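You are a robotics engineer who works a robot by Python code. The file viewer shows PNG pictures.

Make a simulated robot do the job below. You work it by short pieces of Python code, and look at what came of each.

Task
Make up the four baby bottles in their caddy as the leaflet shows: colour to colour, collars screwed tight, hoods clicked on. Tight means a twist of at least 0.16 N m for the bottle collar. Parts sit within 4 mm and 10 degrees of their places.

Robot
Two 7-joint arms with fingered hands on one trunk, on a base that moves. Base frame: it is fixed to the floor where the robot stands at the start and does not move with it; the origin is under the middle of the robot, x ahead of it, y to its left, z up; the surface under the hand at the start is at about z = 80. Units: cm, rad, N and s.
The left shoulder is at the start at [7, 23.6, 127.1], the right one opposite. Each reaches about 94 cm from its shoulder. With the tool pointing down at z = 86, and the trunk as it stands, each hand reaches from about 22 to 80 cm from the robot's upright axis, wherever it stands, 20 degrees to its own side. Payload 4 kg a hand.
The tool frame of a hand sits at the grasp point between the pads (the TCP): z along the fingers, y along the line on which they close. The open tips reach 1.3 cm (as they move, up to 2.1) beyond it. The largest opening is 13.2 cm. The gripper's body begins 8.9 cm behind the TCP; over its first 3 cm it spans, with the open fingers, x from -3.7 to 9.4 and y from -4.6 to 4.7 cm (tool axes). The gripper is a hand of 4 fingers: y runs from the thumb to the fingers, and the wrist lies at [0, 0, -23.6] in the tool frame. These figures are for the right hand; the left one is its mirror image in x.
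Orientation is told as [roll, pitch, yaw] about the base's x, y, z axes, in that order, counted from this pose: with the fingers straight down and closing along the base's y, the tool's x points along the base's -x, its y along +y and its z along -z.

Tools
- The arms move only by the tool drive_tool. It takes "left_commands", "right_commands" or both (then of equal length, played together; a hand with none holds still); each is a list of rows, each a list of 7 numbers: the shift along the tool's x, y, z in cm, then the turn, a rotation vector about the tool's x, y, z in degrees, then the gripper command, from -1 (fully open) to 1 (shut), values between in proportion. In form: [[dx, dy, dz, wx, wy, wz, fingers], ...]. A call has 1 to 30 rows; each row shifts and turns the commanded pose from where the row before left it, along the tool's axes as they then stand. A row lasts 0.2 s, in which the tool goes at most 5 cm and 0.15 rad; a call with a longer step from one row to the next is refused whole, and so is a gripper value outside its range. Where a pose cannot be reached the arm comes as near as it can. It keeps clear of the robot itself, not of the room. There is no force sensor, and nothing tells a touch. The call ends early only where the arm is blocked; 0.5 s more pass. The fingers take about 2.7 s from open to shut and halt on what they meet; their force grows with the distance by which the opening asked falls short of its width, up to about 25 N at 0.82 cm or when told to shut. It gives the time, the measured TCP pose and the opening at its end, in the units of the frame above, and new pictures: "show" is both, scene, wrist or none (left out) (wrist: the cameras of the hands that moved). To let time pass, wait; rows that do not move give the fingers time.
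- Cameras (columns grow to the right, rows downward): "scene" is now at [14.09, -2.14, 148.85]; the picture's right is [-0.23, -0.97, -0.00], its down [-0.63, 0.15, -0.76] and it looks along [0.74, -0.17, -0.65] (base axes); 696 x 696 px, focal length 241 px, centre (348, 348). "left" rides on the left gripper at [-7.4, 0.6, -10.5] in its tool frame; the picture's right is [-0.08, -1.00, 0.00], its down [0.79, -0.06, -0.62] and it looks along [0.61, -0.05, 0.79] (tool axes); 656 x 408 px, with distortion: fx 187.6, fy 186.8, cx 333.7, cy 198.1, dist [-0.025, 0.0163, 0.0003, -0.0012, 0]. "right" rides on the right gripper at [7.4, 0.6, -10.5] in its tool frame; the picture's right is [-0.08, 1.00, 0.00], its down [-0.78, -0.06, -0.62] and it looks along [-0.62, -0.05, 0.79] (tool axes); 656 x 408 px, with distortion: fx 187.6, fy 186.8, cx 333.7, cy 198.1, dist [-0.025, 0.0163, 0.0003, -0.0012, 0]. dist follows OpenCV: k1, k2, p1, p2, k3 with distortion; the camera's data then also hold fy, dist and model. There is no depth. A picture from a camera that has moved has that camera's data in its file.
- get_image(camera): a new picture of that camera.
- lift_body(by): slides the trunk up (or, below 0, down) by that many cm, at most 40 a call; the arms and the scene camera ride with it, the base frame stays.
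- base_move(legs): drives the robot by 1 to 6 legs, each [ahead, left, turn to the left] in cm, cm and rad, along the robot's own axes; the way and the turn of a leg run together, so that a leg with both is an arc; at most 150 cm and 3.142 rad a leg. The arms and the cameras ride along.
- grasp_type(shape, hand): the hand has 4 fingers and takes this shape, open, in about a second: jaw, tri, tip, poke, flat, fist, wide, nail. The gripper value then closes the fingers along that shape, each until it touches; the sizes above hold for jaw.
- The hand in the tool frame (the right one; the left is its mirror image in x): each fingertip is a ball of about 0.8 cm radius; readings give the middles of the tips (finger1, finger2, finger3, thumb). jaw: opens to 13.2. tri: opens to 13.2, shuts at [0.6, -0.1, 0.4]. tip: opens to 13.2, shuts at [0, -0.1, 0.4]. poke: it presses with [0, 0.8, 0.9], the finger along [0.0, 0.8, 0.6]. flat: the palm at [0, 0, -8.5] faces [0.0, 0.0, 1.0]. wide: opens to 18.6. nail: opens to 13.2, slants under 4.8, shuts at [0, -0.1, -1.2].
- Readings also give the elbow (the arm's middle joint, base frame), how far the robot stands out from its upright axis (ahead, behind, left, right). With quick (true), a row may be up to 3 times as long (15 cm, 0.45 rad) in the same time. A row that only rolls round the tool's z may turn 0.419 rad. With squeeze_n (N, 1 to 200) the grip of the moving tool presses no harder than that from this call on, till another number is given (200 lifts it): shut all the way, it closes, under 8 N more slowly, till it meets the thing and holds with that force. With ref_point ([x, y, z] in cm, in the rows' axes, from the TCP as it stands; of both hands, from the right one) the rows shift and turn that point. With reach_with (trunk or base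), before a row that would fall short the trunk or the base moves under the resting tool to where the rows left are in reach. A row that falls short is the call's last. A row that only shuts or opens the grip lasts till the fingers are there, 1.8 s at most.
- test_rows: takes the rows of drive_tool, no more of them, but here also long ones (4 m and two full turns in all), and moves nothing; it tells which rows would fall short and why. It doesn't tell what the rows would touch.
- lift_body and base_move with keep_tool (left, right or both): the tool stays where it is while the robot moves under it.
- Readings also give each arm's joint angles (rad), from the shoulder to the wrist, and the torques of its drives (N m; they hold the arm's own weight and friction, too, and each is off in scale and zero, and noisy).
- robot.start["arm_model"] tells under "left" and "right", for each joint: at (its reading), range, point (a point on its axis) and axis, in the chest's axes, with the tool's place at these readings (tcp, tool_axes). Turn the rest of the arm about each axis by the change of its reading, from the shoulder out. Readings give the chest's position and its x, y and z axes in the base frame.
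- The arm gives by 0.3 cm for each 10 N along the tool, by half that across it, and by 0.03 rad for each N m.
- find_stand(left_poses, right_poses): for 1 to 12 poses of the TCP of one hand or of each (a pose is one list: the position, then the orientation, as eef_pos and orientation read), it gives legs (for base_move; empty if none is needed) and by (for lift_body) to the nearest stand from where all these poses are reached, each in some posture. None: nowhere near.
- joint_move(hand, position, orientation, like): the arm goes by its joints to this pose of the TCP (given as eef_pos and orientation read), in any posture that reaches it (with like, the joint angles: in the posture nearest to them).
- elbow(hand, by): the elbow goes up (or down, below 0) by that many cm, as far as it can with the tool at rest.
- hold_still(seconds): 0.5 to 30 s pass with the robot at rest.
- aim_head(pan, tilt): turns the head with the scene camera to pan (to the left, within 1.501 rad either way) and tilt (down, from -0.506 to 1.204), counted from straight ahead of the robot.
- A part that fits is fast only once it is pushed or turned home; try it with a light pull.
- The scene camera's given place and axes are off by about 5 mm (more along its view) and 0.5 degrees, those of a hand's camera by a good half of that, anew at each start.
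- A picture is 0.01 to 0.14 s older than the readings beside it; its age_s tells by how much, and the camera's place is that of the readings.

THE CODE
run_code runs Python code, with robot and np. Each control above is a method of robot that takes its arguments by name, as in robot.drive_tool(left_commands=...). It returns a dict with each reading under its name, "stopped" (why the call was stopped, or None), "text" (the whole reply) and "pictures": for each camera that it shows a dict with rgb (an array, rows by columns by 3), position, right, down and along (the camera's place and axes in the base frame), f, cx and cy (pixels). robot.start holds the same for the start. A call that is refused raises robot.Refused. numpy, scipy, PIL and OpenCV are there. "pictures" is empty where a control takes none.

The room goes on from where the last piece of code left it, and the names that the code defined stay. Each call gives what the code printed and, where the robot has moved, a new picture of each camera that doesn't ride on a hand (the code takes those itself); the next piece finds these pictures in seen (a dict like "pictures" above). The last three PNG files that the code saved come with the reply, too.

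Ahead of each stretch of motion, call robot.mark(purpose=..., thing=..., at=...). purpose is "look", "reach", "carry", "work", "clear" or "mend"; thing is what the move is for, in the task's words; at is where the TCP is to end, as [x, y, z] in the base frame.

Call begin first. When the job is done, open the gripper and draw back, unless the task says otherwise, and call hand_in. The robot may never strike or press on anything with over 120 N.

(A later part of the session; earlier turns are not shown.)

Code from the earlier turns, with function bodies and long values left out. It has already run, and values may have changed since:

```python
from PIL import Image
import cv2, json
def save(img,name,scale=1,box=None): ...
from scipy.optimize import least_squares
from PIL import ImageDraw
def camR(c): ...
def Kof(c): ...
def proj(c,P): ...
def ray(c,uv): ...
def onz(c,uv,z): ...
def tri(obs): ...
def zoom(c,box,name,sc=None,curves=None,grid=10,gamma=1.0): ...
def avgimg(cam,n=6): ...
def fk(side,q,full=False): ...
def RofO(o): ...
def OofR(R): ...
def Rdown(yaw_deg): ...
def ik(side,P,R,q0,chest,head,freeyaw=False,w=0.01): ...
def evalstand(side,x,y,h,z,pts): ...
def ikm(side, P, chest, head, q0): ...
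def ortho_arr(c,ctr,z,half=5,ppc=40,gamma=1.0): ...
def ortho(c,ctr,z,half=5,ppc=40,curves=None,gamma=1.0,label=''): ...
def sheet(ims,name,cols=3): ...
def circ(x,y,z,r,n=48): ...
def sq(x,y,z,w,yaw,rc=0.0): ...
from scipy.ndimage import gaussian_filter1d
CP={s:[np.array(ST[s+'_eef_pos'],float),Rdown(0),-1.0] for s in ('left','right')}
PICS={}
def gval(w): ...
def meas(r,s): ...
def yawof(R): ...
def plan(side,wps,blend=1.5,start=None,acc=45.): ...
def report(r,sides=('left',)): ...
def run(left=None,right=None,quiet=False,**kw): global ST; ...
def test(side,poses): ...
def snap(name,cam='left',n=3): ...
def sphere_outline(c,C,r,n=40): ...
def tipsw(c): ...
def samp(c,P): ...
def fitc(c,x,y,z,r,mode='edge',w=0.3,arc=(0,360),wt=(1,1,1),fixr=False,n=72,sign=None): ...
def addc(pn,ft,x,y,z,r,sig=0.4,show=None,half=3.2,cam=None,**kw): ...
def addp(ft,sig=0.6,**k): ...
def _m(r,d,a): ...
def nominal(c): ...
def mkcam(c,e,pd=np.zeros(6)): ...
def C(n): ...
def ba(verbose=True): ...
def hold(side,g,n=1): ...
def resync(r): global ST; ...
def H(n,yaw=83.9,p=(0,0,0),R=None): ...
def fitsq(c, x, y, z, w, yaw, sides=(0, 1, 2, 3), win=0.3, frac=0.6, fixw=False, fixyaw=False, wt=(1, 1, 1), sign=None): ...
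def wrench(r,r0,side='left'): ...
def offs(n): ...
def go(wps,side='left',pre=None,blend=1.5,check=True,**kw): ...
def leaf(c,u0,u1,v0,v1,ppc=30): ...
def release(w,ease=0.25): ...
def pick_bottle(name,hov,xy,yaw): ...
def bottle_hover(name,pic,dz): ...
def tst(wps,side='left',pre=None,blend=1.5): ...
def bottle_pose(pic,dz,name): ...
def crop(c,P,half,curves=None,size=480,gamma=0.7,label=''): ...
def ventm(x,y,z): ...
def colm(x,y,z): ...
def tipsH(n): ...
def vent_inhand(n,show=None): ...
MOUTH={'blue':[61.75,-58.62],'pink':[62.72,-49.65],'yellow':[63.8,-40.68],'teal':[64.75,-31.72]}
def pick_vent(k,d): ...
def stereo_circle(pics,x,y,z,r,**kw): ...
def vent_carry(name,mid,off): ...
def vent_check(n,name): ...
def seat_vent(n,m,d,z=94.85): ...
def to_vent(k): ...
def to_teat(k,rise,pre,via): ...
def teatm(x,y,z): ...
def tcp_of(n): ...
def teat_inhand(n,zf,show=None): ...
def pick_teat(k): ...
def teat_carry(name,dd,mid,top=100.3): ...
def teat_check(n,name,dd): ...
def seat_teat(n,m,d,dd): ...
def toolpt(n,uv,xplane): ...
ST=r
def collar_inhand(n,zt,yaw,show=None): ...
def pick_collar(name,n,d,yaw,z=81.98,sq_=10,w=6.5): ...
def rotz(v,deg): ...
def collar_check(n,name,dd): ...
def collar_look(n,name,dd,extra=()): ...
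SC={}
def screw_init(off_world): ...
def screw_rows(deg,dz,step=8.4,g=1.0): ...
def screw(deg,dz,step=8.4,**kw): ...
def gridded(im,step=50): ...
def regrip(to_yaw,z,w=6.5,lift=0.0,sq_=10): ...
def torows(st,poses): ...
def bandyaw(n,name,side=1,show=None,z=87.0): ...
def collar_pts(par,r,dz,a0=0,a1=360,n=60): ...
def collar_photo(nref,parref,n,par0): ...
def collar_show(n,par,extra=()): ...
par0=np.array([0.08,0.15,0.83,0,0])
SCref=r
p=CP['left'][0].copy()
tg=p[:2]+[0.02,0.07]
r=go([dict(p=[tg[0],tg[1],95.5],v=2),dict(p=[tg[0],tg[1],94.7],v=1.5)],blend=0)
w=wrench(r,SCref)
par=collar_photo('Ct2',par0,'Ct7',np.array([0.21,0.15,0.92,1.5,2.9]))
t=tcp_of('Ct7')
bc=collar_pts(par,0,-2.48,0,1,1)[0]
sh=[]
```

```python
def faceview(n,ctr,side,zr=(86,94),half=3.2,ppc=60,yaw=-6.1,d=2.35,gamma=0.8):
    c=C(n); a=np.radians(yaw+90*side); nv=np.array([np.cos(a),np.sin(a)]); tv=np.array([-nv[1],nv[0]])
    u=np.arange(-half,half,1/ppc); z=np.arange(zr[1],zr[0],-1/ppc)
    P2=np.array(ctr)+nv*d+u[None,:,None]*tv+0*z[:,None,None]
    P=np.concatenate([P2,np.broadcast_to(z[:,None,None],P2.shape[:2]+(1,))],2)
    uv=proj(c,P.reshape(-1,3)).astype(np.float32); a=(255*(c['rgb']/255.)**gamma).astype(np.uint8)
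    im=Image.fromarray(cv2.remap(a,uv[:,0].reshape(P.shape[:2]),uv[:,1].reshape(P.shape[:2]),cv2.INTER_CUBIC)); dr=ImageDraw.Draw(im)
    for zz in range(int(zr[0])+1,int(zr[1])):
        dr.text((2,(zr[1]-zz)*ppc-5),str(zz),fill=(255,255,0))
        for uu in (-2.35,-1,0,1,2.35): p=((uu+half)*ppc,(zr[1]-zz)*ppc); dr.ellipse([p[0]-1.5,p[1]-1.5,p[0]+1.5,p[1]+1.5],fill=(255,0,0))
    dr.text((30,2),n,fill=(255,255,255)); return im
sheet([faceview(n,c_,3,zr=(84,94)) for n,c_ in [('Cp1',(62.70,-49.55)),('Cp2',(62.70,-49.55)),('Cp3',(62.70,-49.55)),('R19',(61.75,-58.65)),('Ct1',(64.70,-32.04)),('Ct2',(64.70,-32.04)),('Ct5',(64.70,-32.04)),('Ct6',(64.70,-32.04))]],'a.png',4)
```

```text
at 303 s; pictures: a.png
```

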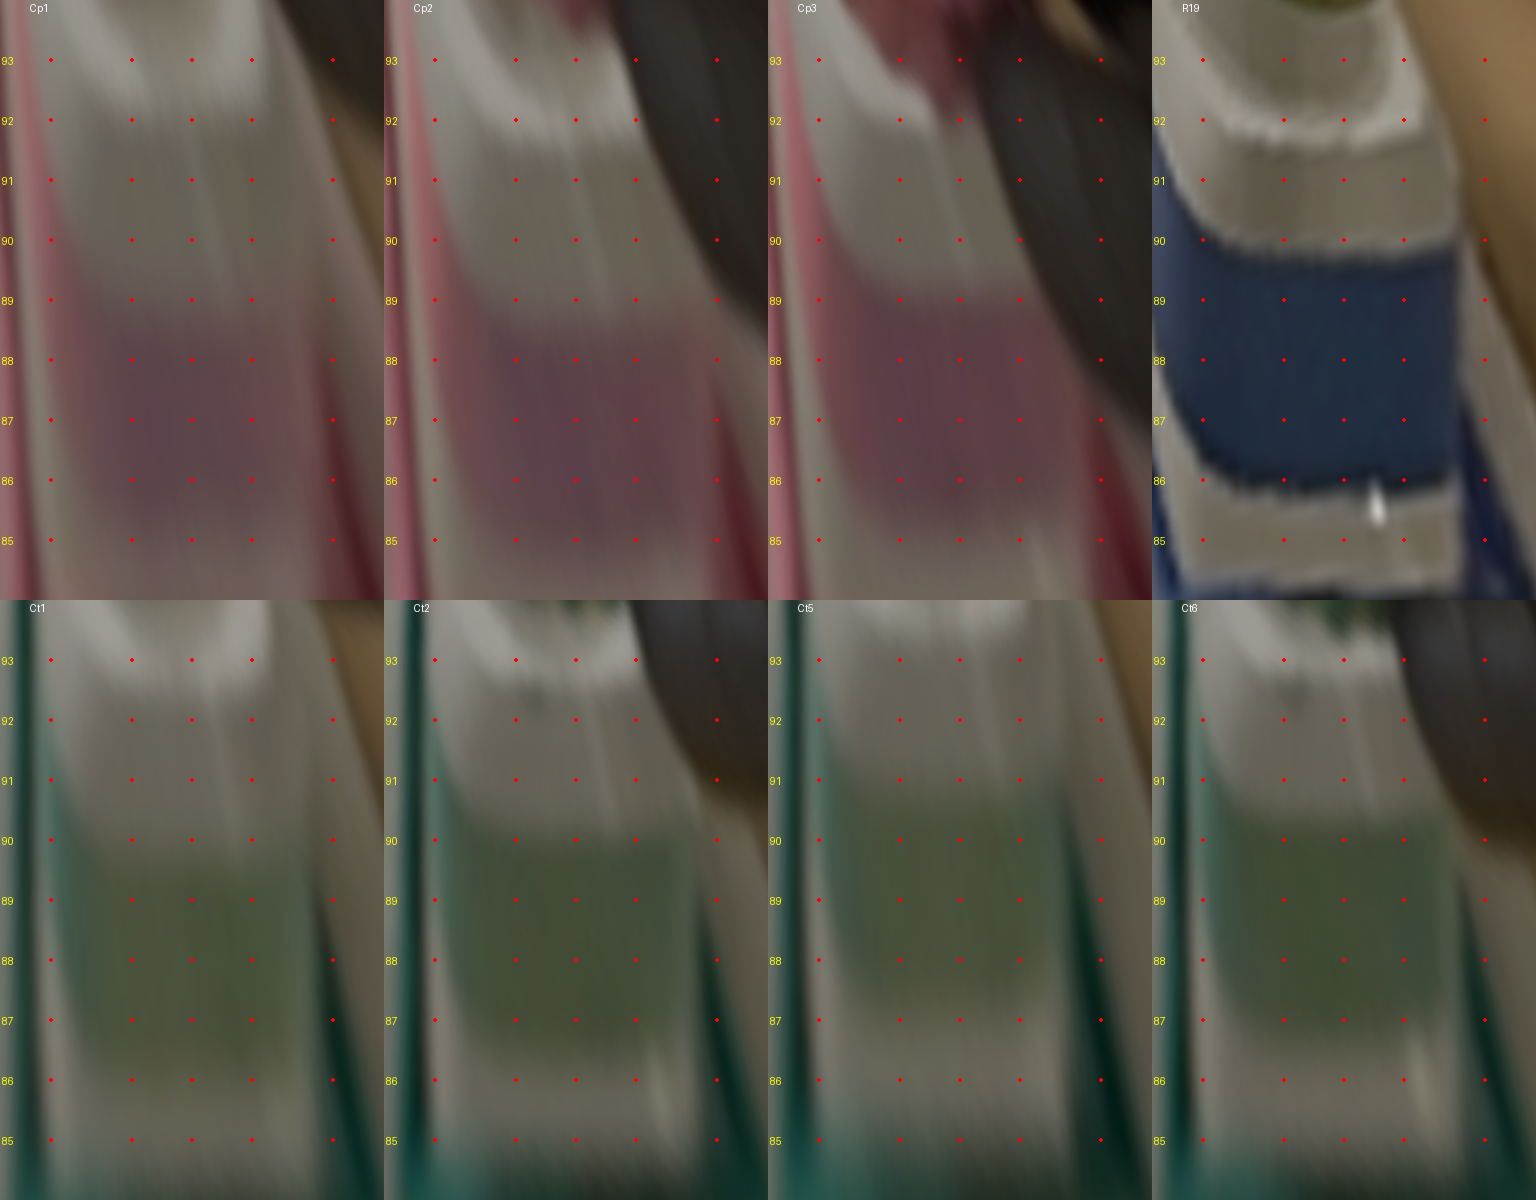

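```python
def rsq(x,y,yaw,a=2.35,rc=0.9,n=160):
    # points and outward normals of a rounded square
    P=[];N=[]
    for k in range(4):
        an=np.radians(yaw+90*k); nv=np.array([np.cos(an),np.sin(an)]); tv=np.array([-nv[1],nv[0]])
        for s in np.linspace(-(a-rc),a-rc,24,endpoint=False): P.append(nv*a+tv*s); N.append(nv)
        for b in np.linspace(0,np.pi/2,16,endpoint=False):
            m=nv*np.cos(b)+tv*np.sin(b); P.append((nv+tv)*(a-rc)+m*rc); N.append(m)
    return np.array(P)+[x,y],np.array(N)
def rsq3(x,y,z,yaw,**k):
    P,N=rsq(x,y,yaw,**k); P=np.r_[P,P[:1]]; return np.c_[P,np.full(len(P),z)]
def fitband(n,x,y,z,yaw=-6.1,a=2.35,rc=0.9,show=None,fityaw=True,win=0.4,minface=0.6,sgn=1,cam=None):
    c=cam or C(n); v=np.array([x,y,yaw],float)
    for it in range(4):
        P,N=rsq(*v,a=a,rc=rc); vis=((c['position'][:2]-P)*N).sum(1)>minface
        rr=np.linspace(-win-0.2,win+0.2,61); Q=P[vis][:,None,:]+rr[None,:,None]*N[vis][:,None,:]
        I=samp(c,np.concatenate([Q,np.full(Q.shape[:2]+(1,),z)],2))
        G=np.nan_to_num(-sgn*gaussian_filter1d(I[:,:,0],0.05/(rr[1]-rr[0]),axis=1,order=1,mode='nearest'))
        G[:,np.abs(rr)>win]=0; k=G.argmax(1); s=G.max(1); ok=s>0.3*np.median(s)
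        E=Q[np.arange(len(k)),k][ok]; idx=np.where(vis)[0][ok]
        def f(u):
            P_,N_=rsq(u[0],u[1],u[2] if fityaw else yaw,a=a,rc=rc); return np.r_[((E-P_[idx])*N_[idx]).sum(1),0.003*(u[2]-yaw)]
        so=least_squares(f,v,loss='cauchy',f_scale=0.04); v=so.x; win=max(0.12,win*0.6)
    if show is not None:
        show.append(ortho(c,v[:2]+0.15*(c['position'][:2]-v[:2]),z,3.2,62,curves=[rsq3(v[0],v[1],z,v[2],a=a,rc=rc)],gamma=0.8,label=n))
    return v,np.median(np.abs(so.fun))
sh=[]
for n in ['Cp1','Cp2','Cp3','Cp4','Cp5','Cp6','Cp7','pk4']:
    t=tcp_of(n); yw=yawof(PICS[n]['tR'])
    v,e=fitband(n,62.72,-49.65,89.5,show=sh)
    print(n,'yaw %.0f'%yw,'collar',t[:2]+rotz([0.08,0.15],yw-180),'band',v,'%.3f'%e)
sheet(sh,'a.png',4)
```

```text
Cp1 yaw -132 collar [ 62.68 -49.5 ] band [ 62.78 -49.68  -6.91] 0.033
Cp2 yaw -132 collar [ 62.93 -49.59] band [ 62.31 -49.67 -10.24] 0.027
Cp3 yaw -132 collar [ 62.7  -49.55] band [ 62.78 -49.63  -6.28] 0.024
Cp4 yaw -267 collar [ 62.92 -49.62] band [ 62.82 -49.63 -11.52] 0.015
Cp5 yaw -87 collar [ 62.73 -49.71] band [ 62.83 -49.67 -14.53] 0.020
Cp6 yaw -87 collar [ 62.73 -49.65] band [ 63.1  -49.49 -13.1 ] 0.023
Cp7 yaw -72 collar [ 62.55 -49.55] band [ 62.66 -49.61 -13.6 ] 0.022
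pk4 yaw 90 collar [ 62.78 -49.62] band [ 62.78 -49.37  -6.17] 0.014
at 303 s; pictures: a.png
```

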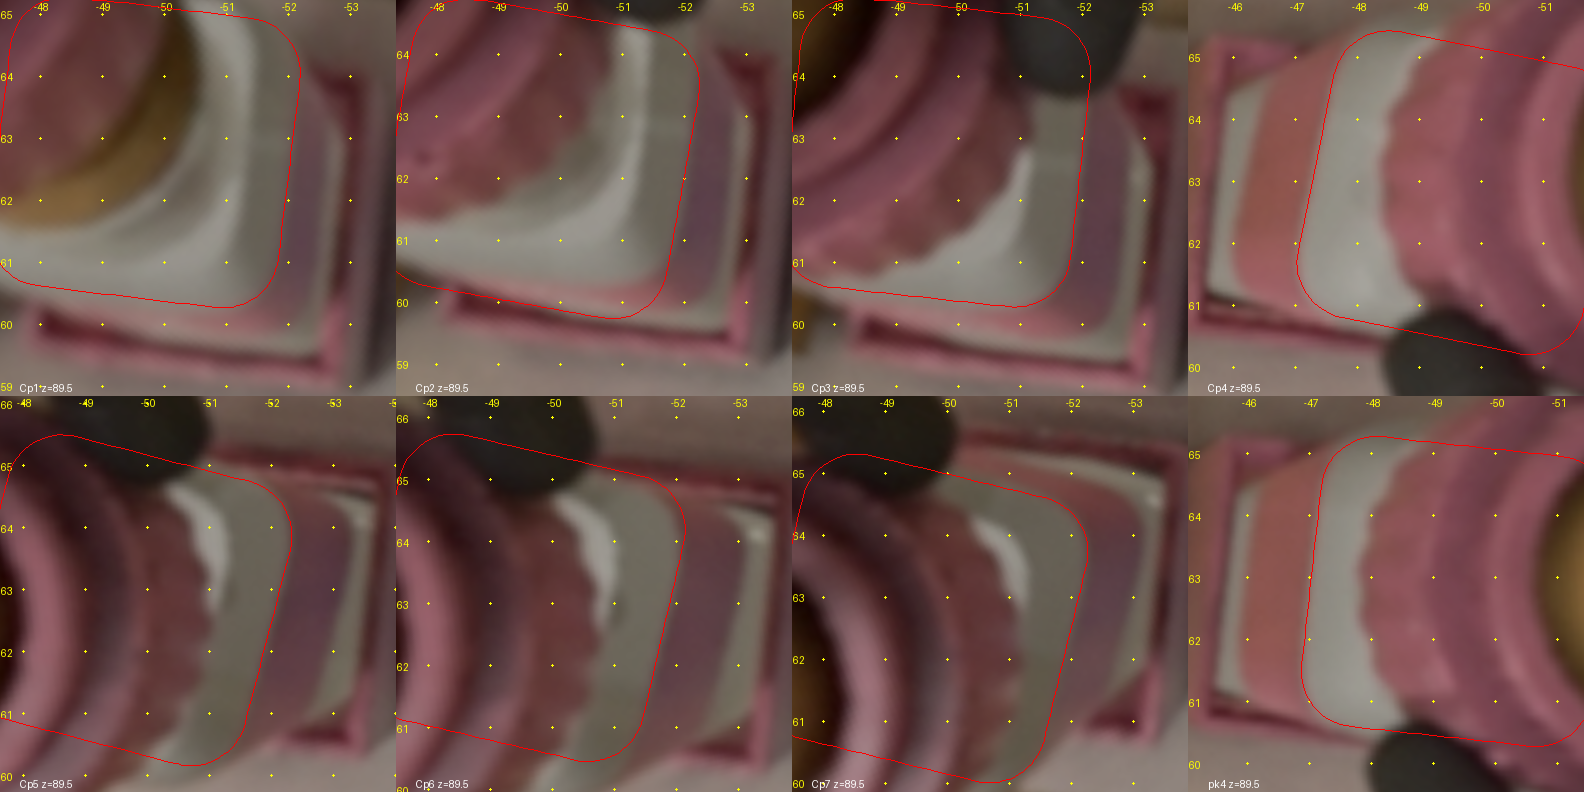

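```python
def fitband(n,x,y,z=89.5,yaw=-6.1,a=2.35,rc=0.9,show=None,fityaw=True,win=0.4,minface=0.5,col=(0,-1,0),cam=None):
    c=cam or C(n); v=np.array([x,y,yaw],float); col=np.array(col,float)/np.linalg.norm(col)
    for it in range(4):
        P,N=rsq(*v,a=a,rc=rc); vis=((c['position'][:2]-P)*N).sum(1)>minface
        rr=np.linspace(-win-0.2,win+0.2,61); Q=P[vis][:,None,:]+rr[None,:,None]*N[vis][:,None,:]
        I=samp(c,np.concatenate([Q,np.full(Q.shape[:2]+(1,),z)],2))
        G=np.nan_to_num(gaussian_filter1d(I@col,0.06/(rr[1]-rr[0]),axis=1,order=1,mode='nearest'))
        G[:,np.abs(rr)>win]=0; k=G.argmax(1); s=G.max(1); ok=s>0.4*np.median(s)
        E=Q[np.arange(len(k)),k][ok]; idx=np.where(vis)[0][ok]
        def f(u):
            P_,N_=rsq(u[0],u[1],u[2] if fityaw else yaw,a=a,rc=rc); return np.r_[((E-P_[idx])*N_[idx]).sum(1),0.003*(u[2]-yaw)]
        so=least_squares(f,v,loss='cauchy',f_scale=0.04); v=so.x; win=max(0.12,win*0.6)
    if show is not None:
        show.append(ortho(c,v[:2]+0.15*(c['position'][:2]-v[:2]),z,3.2,62,curves=[rsq3(v[0],v[1],z,v[2],a=a,rc=rc)],gamma=0.8,label=n))
    return v,np.median(np.abs(so.fun))
BCOL=dict(teal=(0,-1,0),pink=(0,1,0),yellow=(0,0,1),blue=(0,0,-1))
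sh=[]
for n in ['Cp1','Cp2','Cp3']:
    v,e=fitband(n,62.72,-49.65,col=BCOL['pink'],show=sh if n=='Cp2' else None); print(n,'band',v,'%.3f'%e)
for n in ['Ct1','Ct2','Ct3','Ct4','Ct5','Ct6','Ct7']:
    v,e=fitband(n,64.75,-31.85,show=sh); print(n,'band',v,'%.3f'%e, 'tcp',tcp_of(n))
sheet(sh,'a.png',4)
```

```text
Cp1 band [ 62.65 -49.66  -3.95] 0.022
Cp2 band [ 62.71 -49.74  -4.17] 0.022
Cp3 band [ 62.68 -49.63  -4.67] 0.021
Ct1 band [ 64.62 -31.96  -5.56] 0.020 tcp [ 64.74 -32.12  99.25]
Ct2 band [ 64.78 -31.86  -7.05] 0.020 tcp [ 64.95 -32.11  95.85]
Ct3 band [ 64.73 -31.92  -6.65] 0.012 tcp [ 65.03 -32.04  94.58]
Ct4 band [ 64.64 -31.96  -6.2 ] 0.020 tcp [ 64.84 -32.21  94.65]
Ct5 band [ 64.73 -31.73  -6.36] 0.011 tcp [ 64.91 -31.96  99.66]
Ct6 band [ 64.78 -31.78  -6.18] 0.017 tcp [ 64.82 -32.32  95.74]
Ct7 band [ 64.81 -31.72  -6.9 ] 0.011 tcp [ 64.85 -32.31  94.76]
at 303 s; pictures: a.png
```

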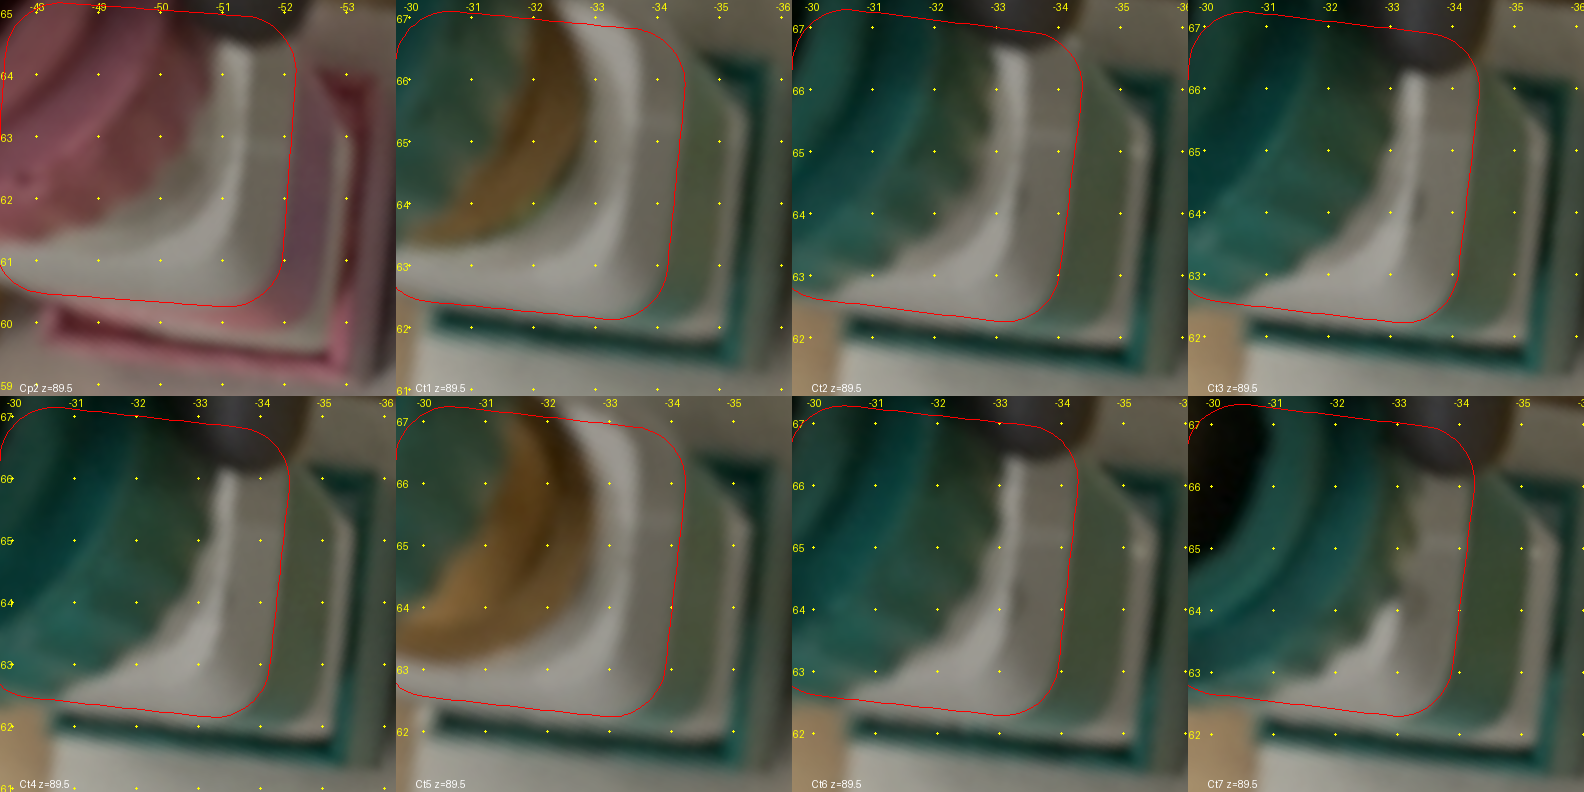

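```python
def seat_meas(n,name,ref,parref,pinit,show=True):
    snap(n); t=tcp_of(n); yw=yawof(PICS[n]['tR']); par=collar_photo(ref,parref,n,np.array(pinit,float))
    bc=collar_pts(par,0,-2.48,0,1,1)[0]; b=t[:2]+rotz(bc[:2],yw-180); sh=[]
    v,e=fitband(n,*MOUTH[name],col=BCOL[name],show=sh)
    print('tcp',t,'par',par,'\nbottom centre',b,'z %.2f'%(t[2]+bc[2]),'band',v,'%.3f'%e,'band-bottom',v[:2]-b)
    sh.append(ortho(C(n),v[:2],97.3,2.5,80,curves=[circ(v[0],v[1],97.3,0.5),np.array([[b[0],b[1],97.3]])],gamma=0.45,label=n))
    sh.append(collar_show(n,par).resize((400,400)))
    sheet(sh,'a.png'); return par,b,v
robot.mark(purpose='mend',thing='teal collar',at=[64.9,-32.0,95.4])
p=CP['left'][0].copy(); tg=p[:2]+[0.0,0.22]
r=go([dict(p=[p[0],p[1],95.5],v=2),dict(p=[tg[0],tg[1],95.5],v=1)],blend=0); print(wrench(r,SCref))
par,b,v=seat_meas('Ct8','teal','Ct2',par0,[0.1,0.15,0.95,1,-2])
```

```text
left t 304.2 pos [ 64.94 -31.98  95.45] yaw -120.1 err [ 0.04  0.15 -0.05] [-0.43  0.05 -0.15] w 4.05 stop None
   q [1.709, 0.653, -2.019, 2.101, -1.192, -0.087, 2.784] tq [20.24, 0.95, 8.0, 0.55, -0.02, -0.16, 0.13] chest z 134.65 elbow [67.07, -5.64, 137.32]
[-0.03 -0.    0.31  0.15  0.05 -0.  ]
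tcp [ 64.82 -32.05  95.47] par [ 0.06  0.16  1.    0.1  -2.95] 
bottom centre [ 64.77 -31.81] z 93.99 band [ 64.8  -31.8   -6.69] 0.021 band-bottom [0.03 0.01]
at 304 s; pictures: scene, a.png
```

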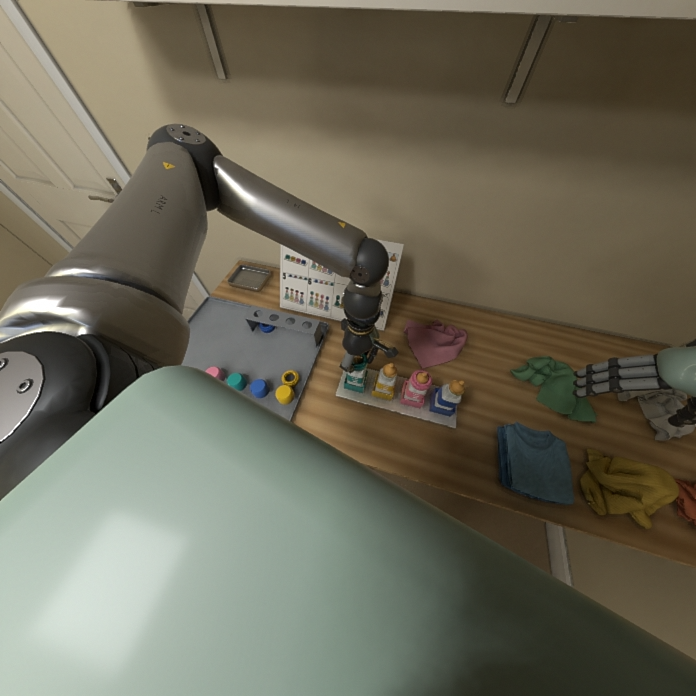

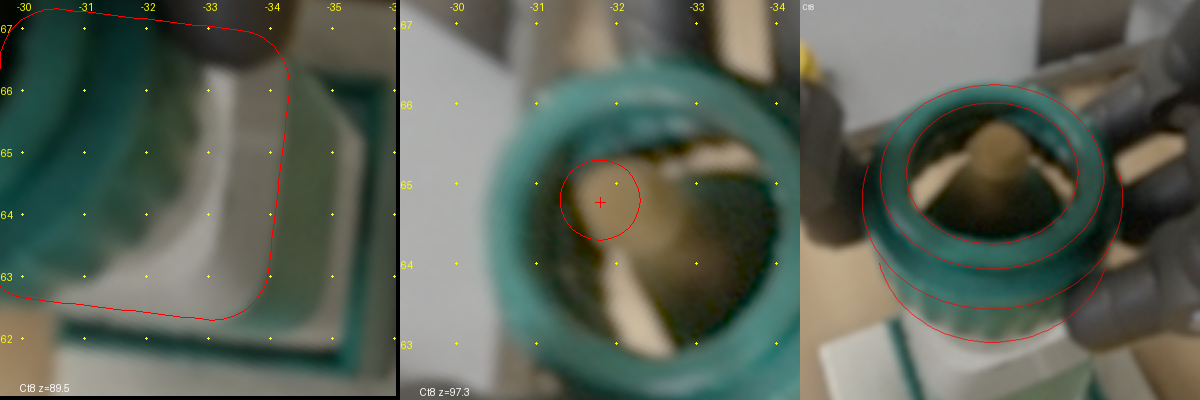

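```python
robot.mark(purpose='carry',thing='teal collar',at=[64.9,-32.0,94.4])
SCref=ST; p=CP['left'][0].copy(); tg=p[:2]+[0.0,-0.07]
r=go([dict(p=[tg[0],tg[1],95.35],v=1),dict(p=[tg[0],tg[1]+0.03,94.7],v=1.2)],blend=0); print(wrench(r,SCref))
par,b,v=seat_meas('Ct9','teal','Ct2',par0,par)
```

```text
left t 305.2 pos [ 64.81 -32.18  94.64] yaw -120.0 err [-0.09 -0.01 -0.06] [-0.25  0.14 -0.03] w 4.05 stop None
   q [1.695, 0.646, -2.023, 2.091, -1.187, -0.099, 2.78] tq [18.18, 0.17, 6.79, 0.38, 0.03, -0.06, 0.24] chest z 134.66 elbow [67.37, -5.74, 136.92]
[-0.35 -1.22 -5.26  0.34  0.    0.11]
tcp [ 64.72 -32.16  94.78] par [ 0.04  0.15  1.01  1.37 -6.38] 
bottom centre [ 64.69 -31.78] z 93.33 band [ 64.76 -31.79  -6.82] 0.021 band-bottom [ 0.06 -0.01]
at 305 s; pictures: scene, a.png
```

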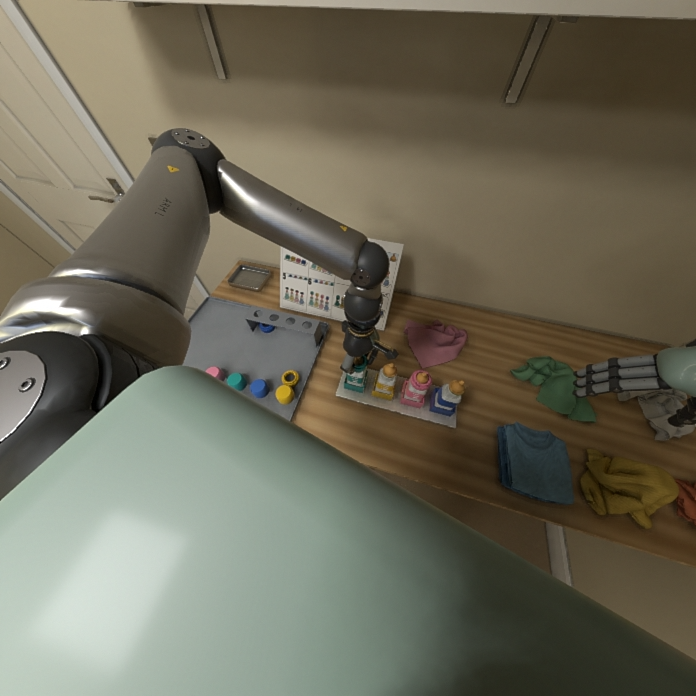

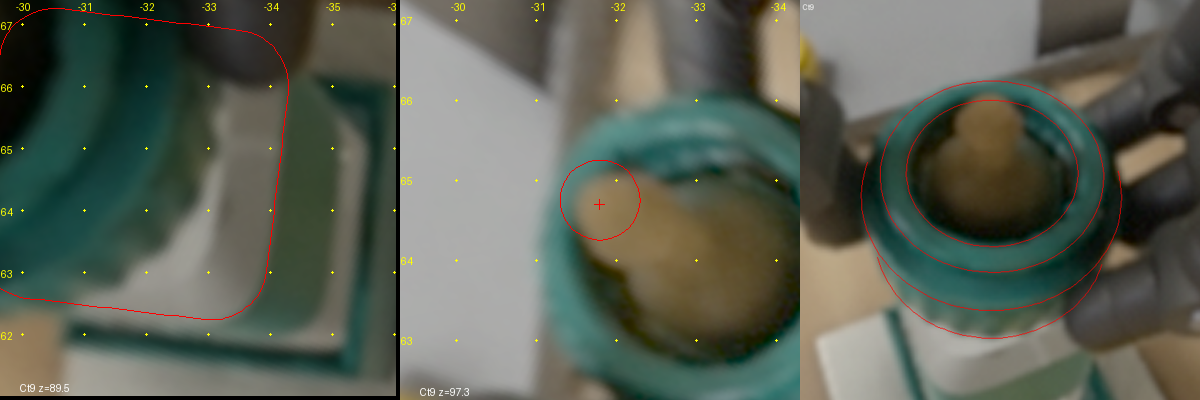

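```python
robot.mark(purpose='work',thing='teal collar',at=[64.9,-31.9,94.4])
p=CP['left'][0].copy(); g=1.0
ax=p[:2]+[0.16,0.27]+rotz([0.08,0.15],60)
SC.update(yaw=240.,off=rotz([0.08,0.15],-180),ax=ax,z=94.7,tot=0,ref=SCref)
rows=[(p+np.array([0.16,0.27,0])*k+[0,0,0.08],Rdown(240),g) for k in (0.5,1.0)]+screw_rows(30,0,step=6)
r=run(left=rows); SC['tot']=30; print(wrench(r,SCref))
par,b,v=seat_meas('Ct10','teal','Ct2',par0,[0.08,0.15,0.95,0,-1])
```

```text
left t 307.0 pos [ 64.85 -31.67  94.61] yaw -149.9 err [-0.12  0.26 -0.09] [0.13 0.34 0.11] w 4.05 stop None
   q [1.724, 0.635, -2.063, 2.087, -1.162, -0.082, 2.262] tq [18.5, 0.42, 6.67, -0.2, -0.02, -0.27, 0.14] chest z 134.48 elbow [67.26, -6.27, 137.42]
[ 1.41 -1.09 -6.04  0.3   0.2   0.01]
tcp [ 64.79 -31.79  94.64] par [-0.04  0.09  1.13  2.52 -5.22] 
bottom centre [ 64.85 -31.52] z 93.30 band [ 64.78 -31.65  -8.96] 0.032 band-bottom [-0.07 -0.13]
at 307 s; pictures: scene, a.png
```

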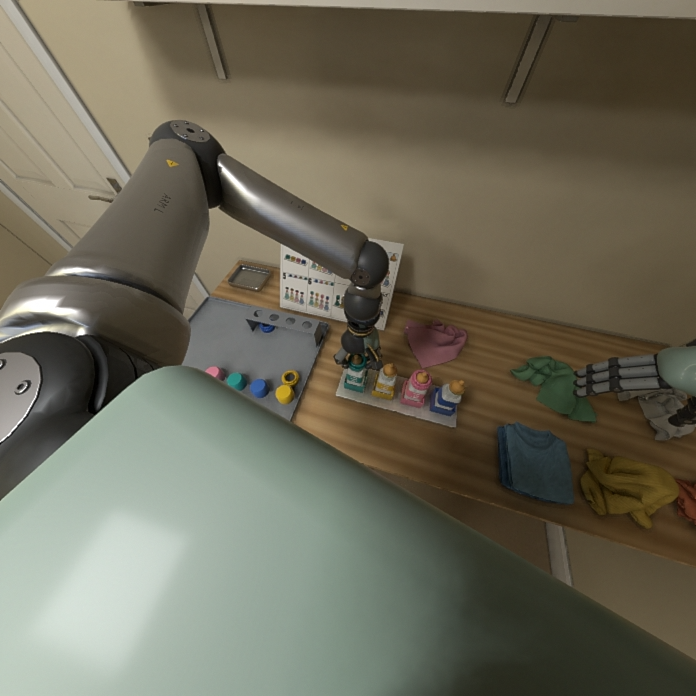

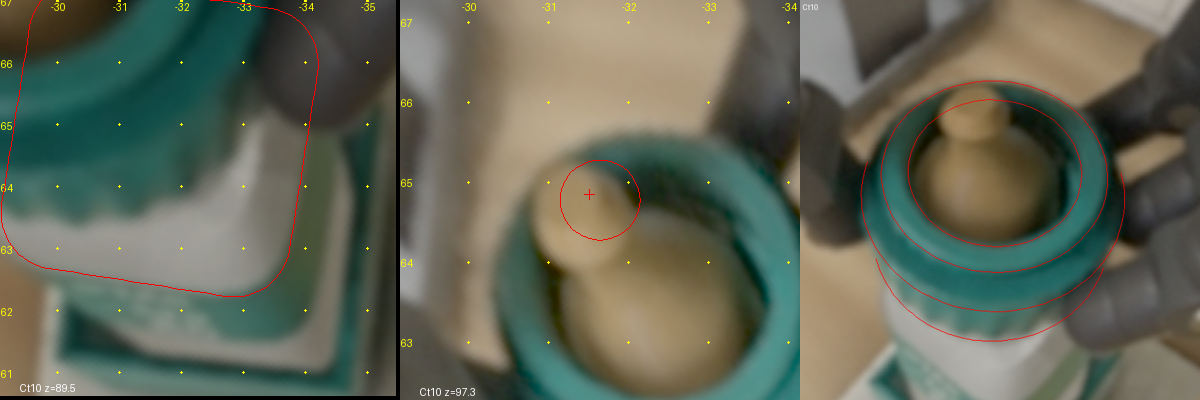

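```python
parp=np.array([0.08,0.15,0.67,0,0])
sh=[]
for n in ['Cp3','Cp4','Cp5']:
    pr=collar_photo('Cp2',parp,n,parp); t=tcp_of(n); print(n,pr,'tcp z %.2f top %.2f'%(t[2],t[2]+pr[2]),'cmd',PICS[n]['cp'][0][2]); sh.append(collar_show(n,pr))
for n in ['Ct3','Ct9','Ct10']:
    pr=collar_photo('Ct2',par0,n,[0.08,0.15,1.0,0,0]); t=tcp_of(n); print(n,pr,'tcp z %.2f top %.2f'%(t[2],t[2]+pr[2])); sh.append(crop(H(n,180),[0,0,0],4.2,size=560,gamma=0.6,label=n))
sheet(sh,'a.png')
snap('S21','scene'); snap('R26','right')
sheet([crop(C('S21'),[64.8,-31.7,93],6,size=640,gamma=0.6),crop(C('R26'),[64.8,-31.7,93],6,size=640,gamma=0.6)],'b.png')
```

```text
Cp3 [ 0.07  0.16  0.73  0.36 -2.6 ] tcp z 94.55 top 95.28 cmd 94.1
Cp4 [-0.09  0.08  1.07 -1.54  0.83] tcp z 94.44 top 95.51 cmd 94.00999999999999
Cp5 [ 0.12  0.06  0.77  3.12 -0.45] tcp z 94.32 top 95.10 cmd 93.85999999999996
Ct3 [0.26 0.14 1.08 2.77 7.67] tcp z 94.58 top 95.66
Ct9 [ 0.04  0.15  1.01  1.36 -6.38] tcp z 94.78 top 95.79
Ct10 [-0.04  0.09  1.13  2.52 -5.22] tcp z 94.64 top 95.77
at 307 s; pictures: a.png, b.png
```

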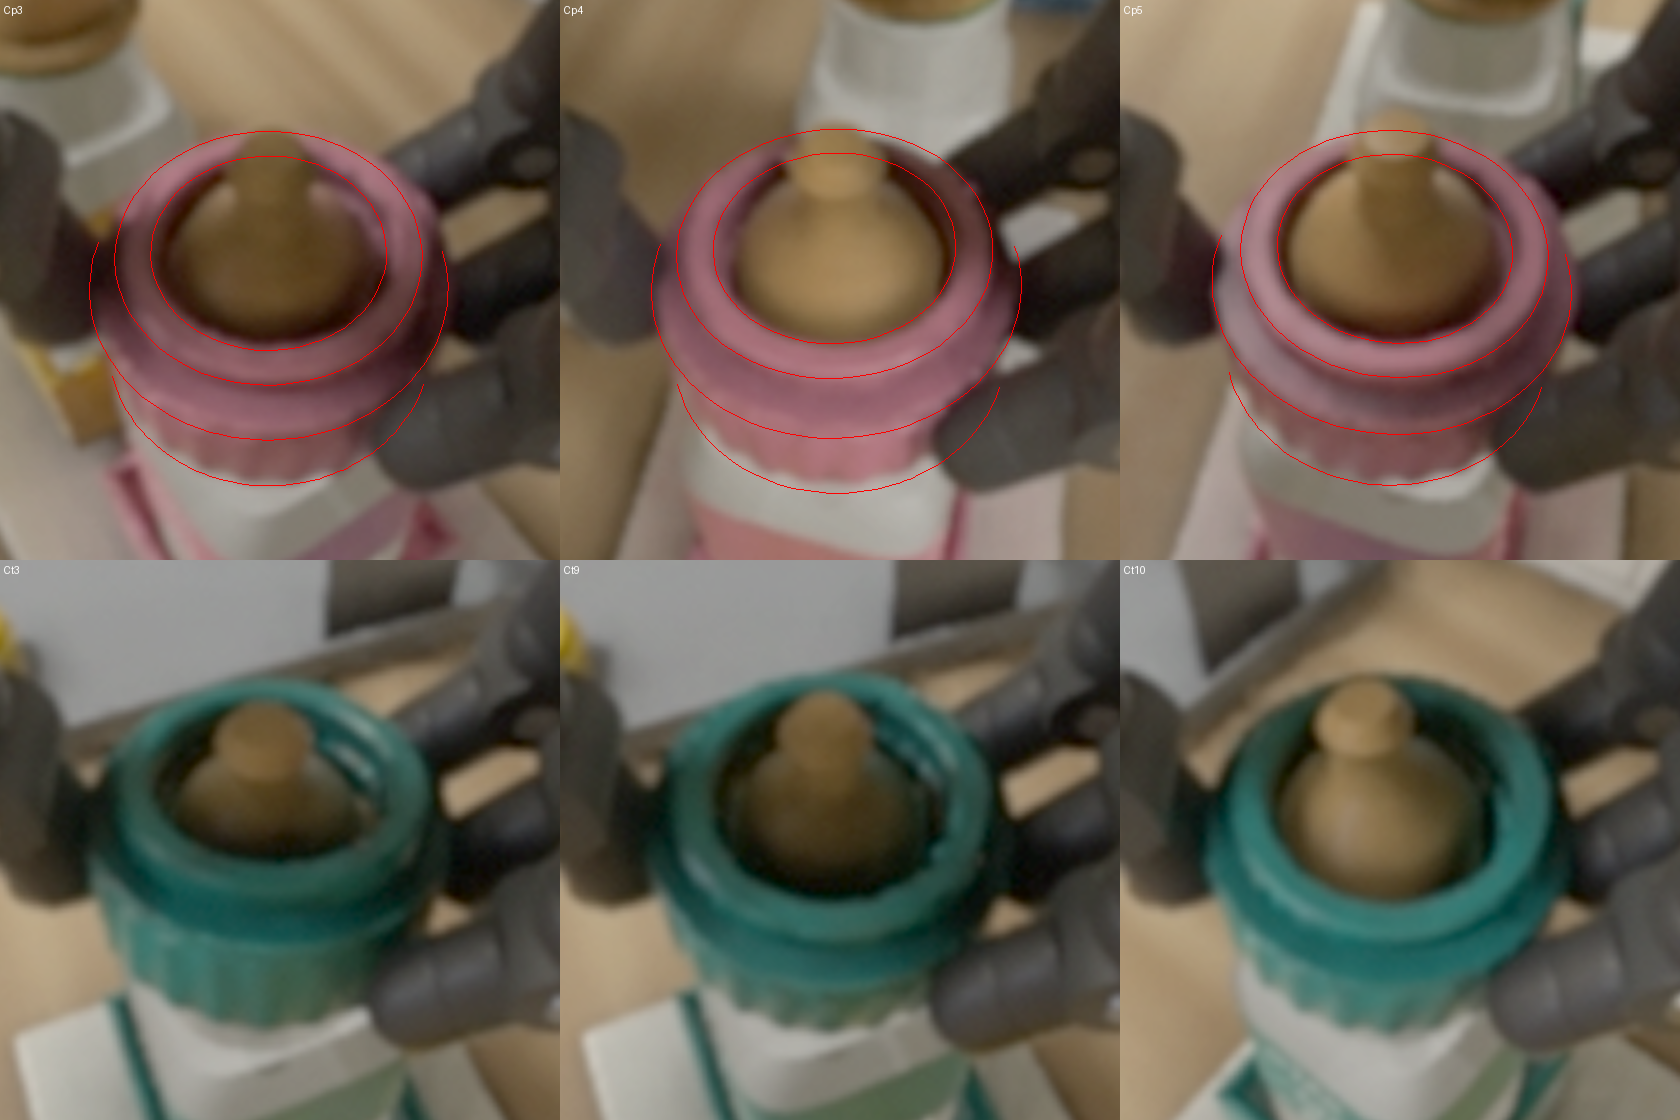

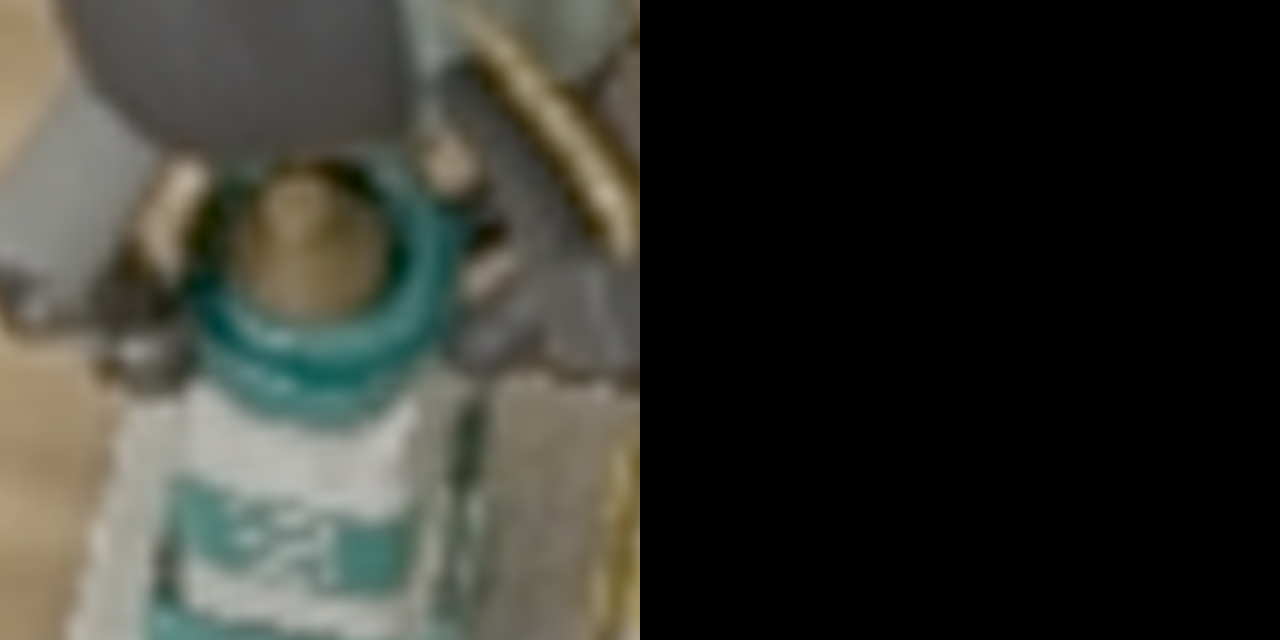

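```python
robot.mark(purpose='mend',thing='teal collar',at=[64.9,-31.9,94.8])
p,R,g=CP['left']; q=p+[0.0,-0.12,0.15]
r=run(left=[(q,R,1.0),(q,R,gval(6.3))]); print(r['left_fingertips'])
snap('Ct11'); t=tcp_of('Ct11'); pr=collar_photo('Ct10',np.array([-0.04,0.09,1.13,2.52,-5.22]),'Ct11',np.array([0.05,0.15,0.6,0,0])); print(t,pr,'top',t[2]+pr[2])
sh=[crop(H('Ct10',180),[0,0,0],4.2,size=560,gamma=0.6),crop(H('Ct11',180),[0,0,0],4.2,size=560,gamma=0.6),collar_show('Ct11',pr)]
sheet(sh,'a.png')
```

```text
left t 308.5 pos [ 64.79 -31.76  94.62] yaw -150.1 err [-0.18  0.29 -0.23] [ 0.11  0.26 -0.12] w 6.46 stop None
   q [1.723, 0.635, -2.061, 2.091, -1.159, -0.086, 2.262] tq [20.1, 0.76, 7.98, 0.45, 0.01, -0.13, 0.17] chest z 134.59 elbow [67.34, -6.42, 137.63]
[[-2.26, 3.91, 0.42], [-0.04, 3.98, 0.52], [2.34, 3.89, 0.53], [0.01, -4.3, 0.39]]
[ 64.72 -31.89  94.63] [ 0.16  0.19  0.58 -0.48 -0.41] top 95.20717584164785
at 309 s; pictures: scene, a.png
```

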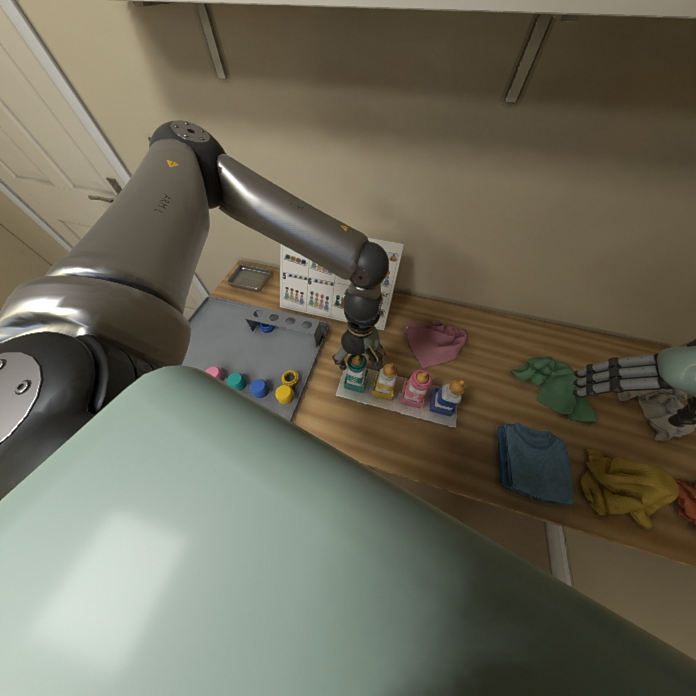

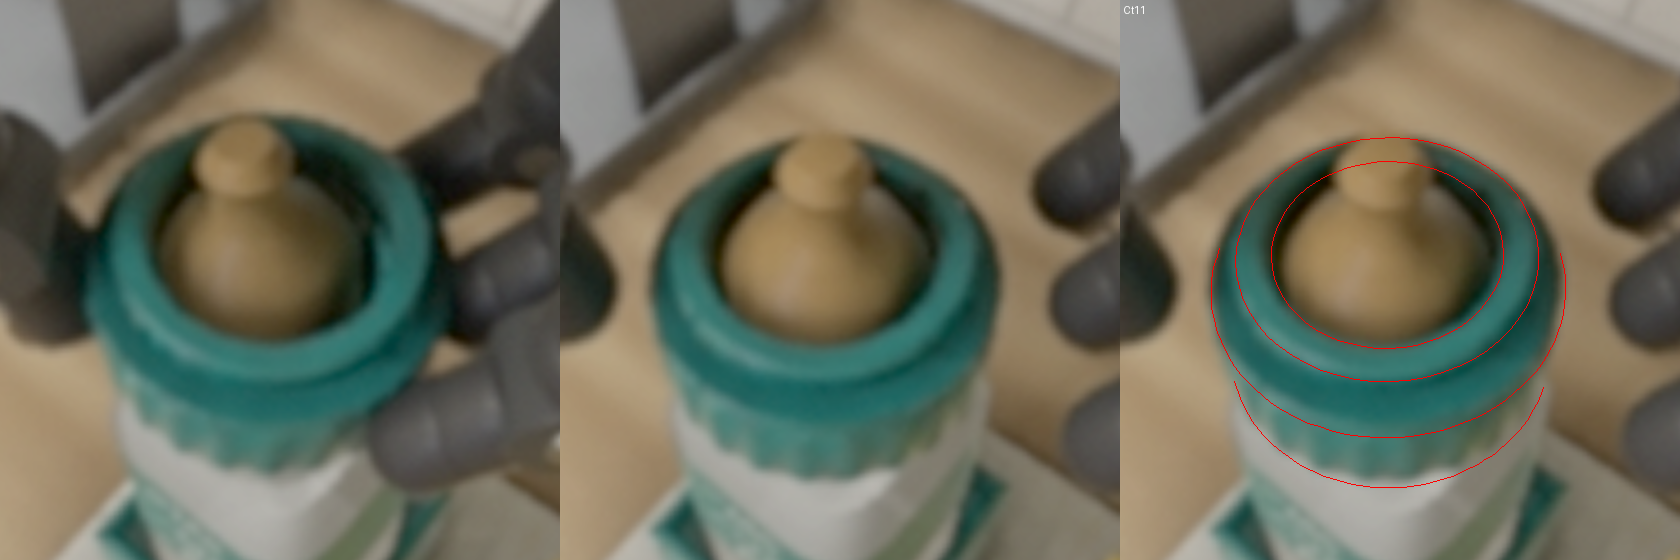

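```python
robot.mark(purpose='work',thing='teal collar',at=[64.85,-31.85,94.2])
p,R,g=CP['left']; SC['ref']=ST; q=np.r_[p[:2]+[0,0.05],94.65]
SC.update(yaw=210.,off=rotz([0.08,0.15],-180),ax=np.array([64.87,-31.79]),z=94.38,tot=0)
q2=np.r_[SC['ax']-rotz(SC['off'],210),94.38]
r=run(left=[(q,R,gval(6.3)),(q,R,1.0),(q,R,1.0),(q,R,1.0),(q2,R,1.0)],squeeze_n=10); print(r['left_fingertips'],wrench(r,SC['ref']))
r,w=screw(300,-0.27)
snap('Ct12'); t=tcp_of('Ct12'); print(t)
sheet([collar_show('Ct12',np.array([0.08,0.15,0.75,0,0]))],'a.png')
```

```text
left t 310.6 pos [ 64.99 -31.71  94.26] yaw -150.0 err [ 0.11  0.25 -0.12] [ 0.11  0.26 -0.  ] w 4.26 stop None
   q [1.716, 0.635, -2.065, 2.084, -1.154, -0.093, 2.257] tq [18.83, 0.17, 7.26, 0.27, 0.11, -0.26, 0.11] chest z 134.59 elbow [67.45, -5.92, 137.42]
[[-2.32, 2.05, 0.49], [-0.01, 3.12, 0.52], [2.26, 2.19, 0.45], [0.06, -3.61, 0.38]] [ 0.24 -1.03 -4.04  0.18 -0.07 -0.06]
tot 300 yaw -90 (lag 0.05) zcmd 94.11 [64.9, -31.77, 93.87] F [ 0.45 -0.38 -3.6 ] t7 0.11 q7 -2.95 w 4.16 
[ 64.88 -31.8   93.93]
at 318 s; pictures: scene, a.png
```

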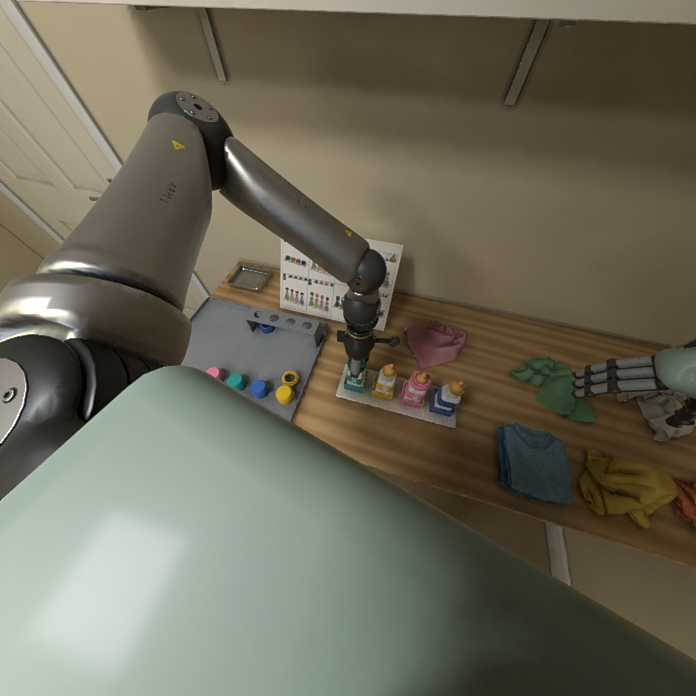

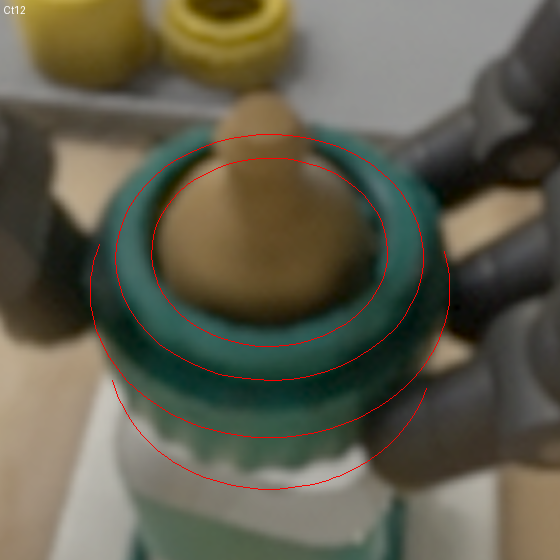

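```python
r=regrip(240,94.2,w=6.4)
r,w=screw(325,-0.36)
snap('Ct13'); t=tcp_of('Ct13'); print(t)
sheet([collar_show('Ct13',np.array([0.08,0.15,0.85,0,0]))],'a.png')
```

```text
left t 325.4 pos [ 64.93 -31.83  93.91] yaw -119.9 err [-0.03  0.1  -0.29] [-0.43  0.05  0.08] w 4.34 stop None
   q [1.548, 0.686, -1.88, 2.059, -1.285, -0.169, 2.733] tq [19.97, 1.2, 7.98, 1.53, -0.06, -0.06, 0.2] chest z 135.09 elbow [67.15, -4.62, 133.62]
[[-2.31, 2.04, 0.6], [-0.03, 3.33, 0.52], [2.32, 2.21, 0.65], [-0.06, -3.67, 0.35]]
tot 625 yaw -85 (lag 0.37) zcmd 93.84 [64.97, -31.64, 93.51] F [ 2.81 -1.59 -5.66] t7 0.11 q7 -2.86 w 4.08 
[ 64.89 -31.73  93.61]
at 334 s; pictures: scene, a.png
```

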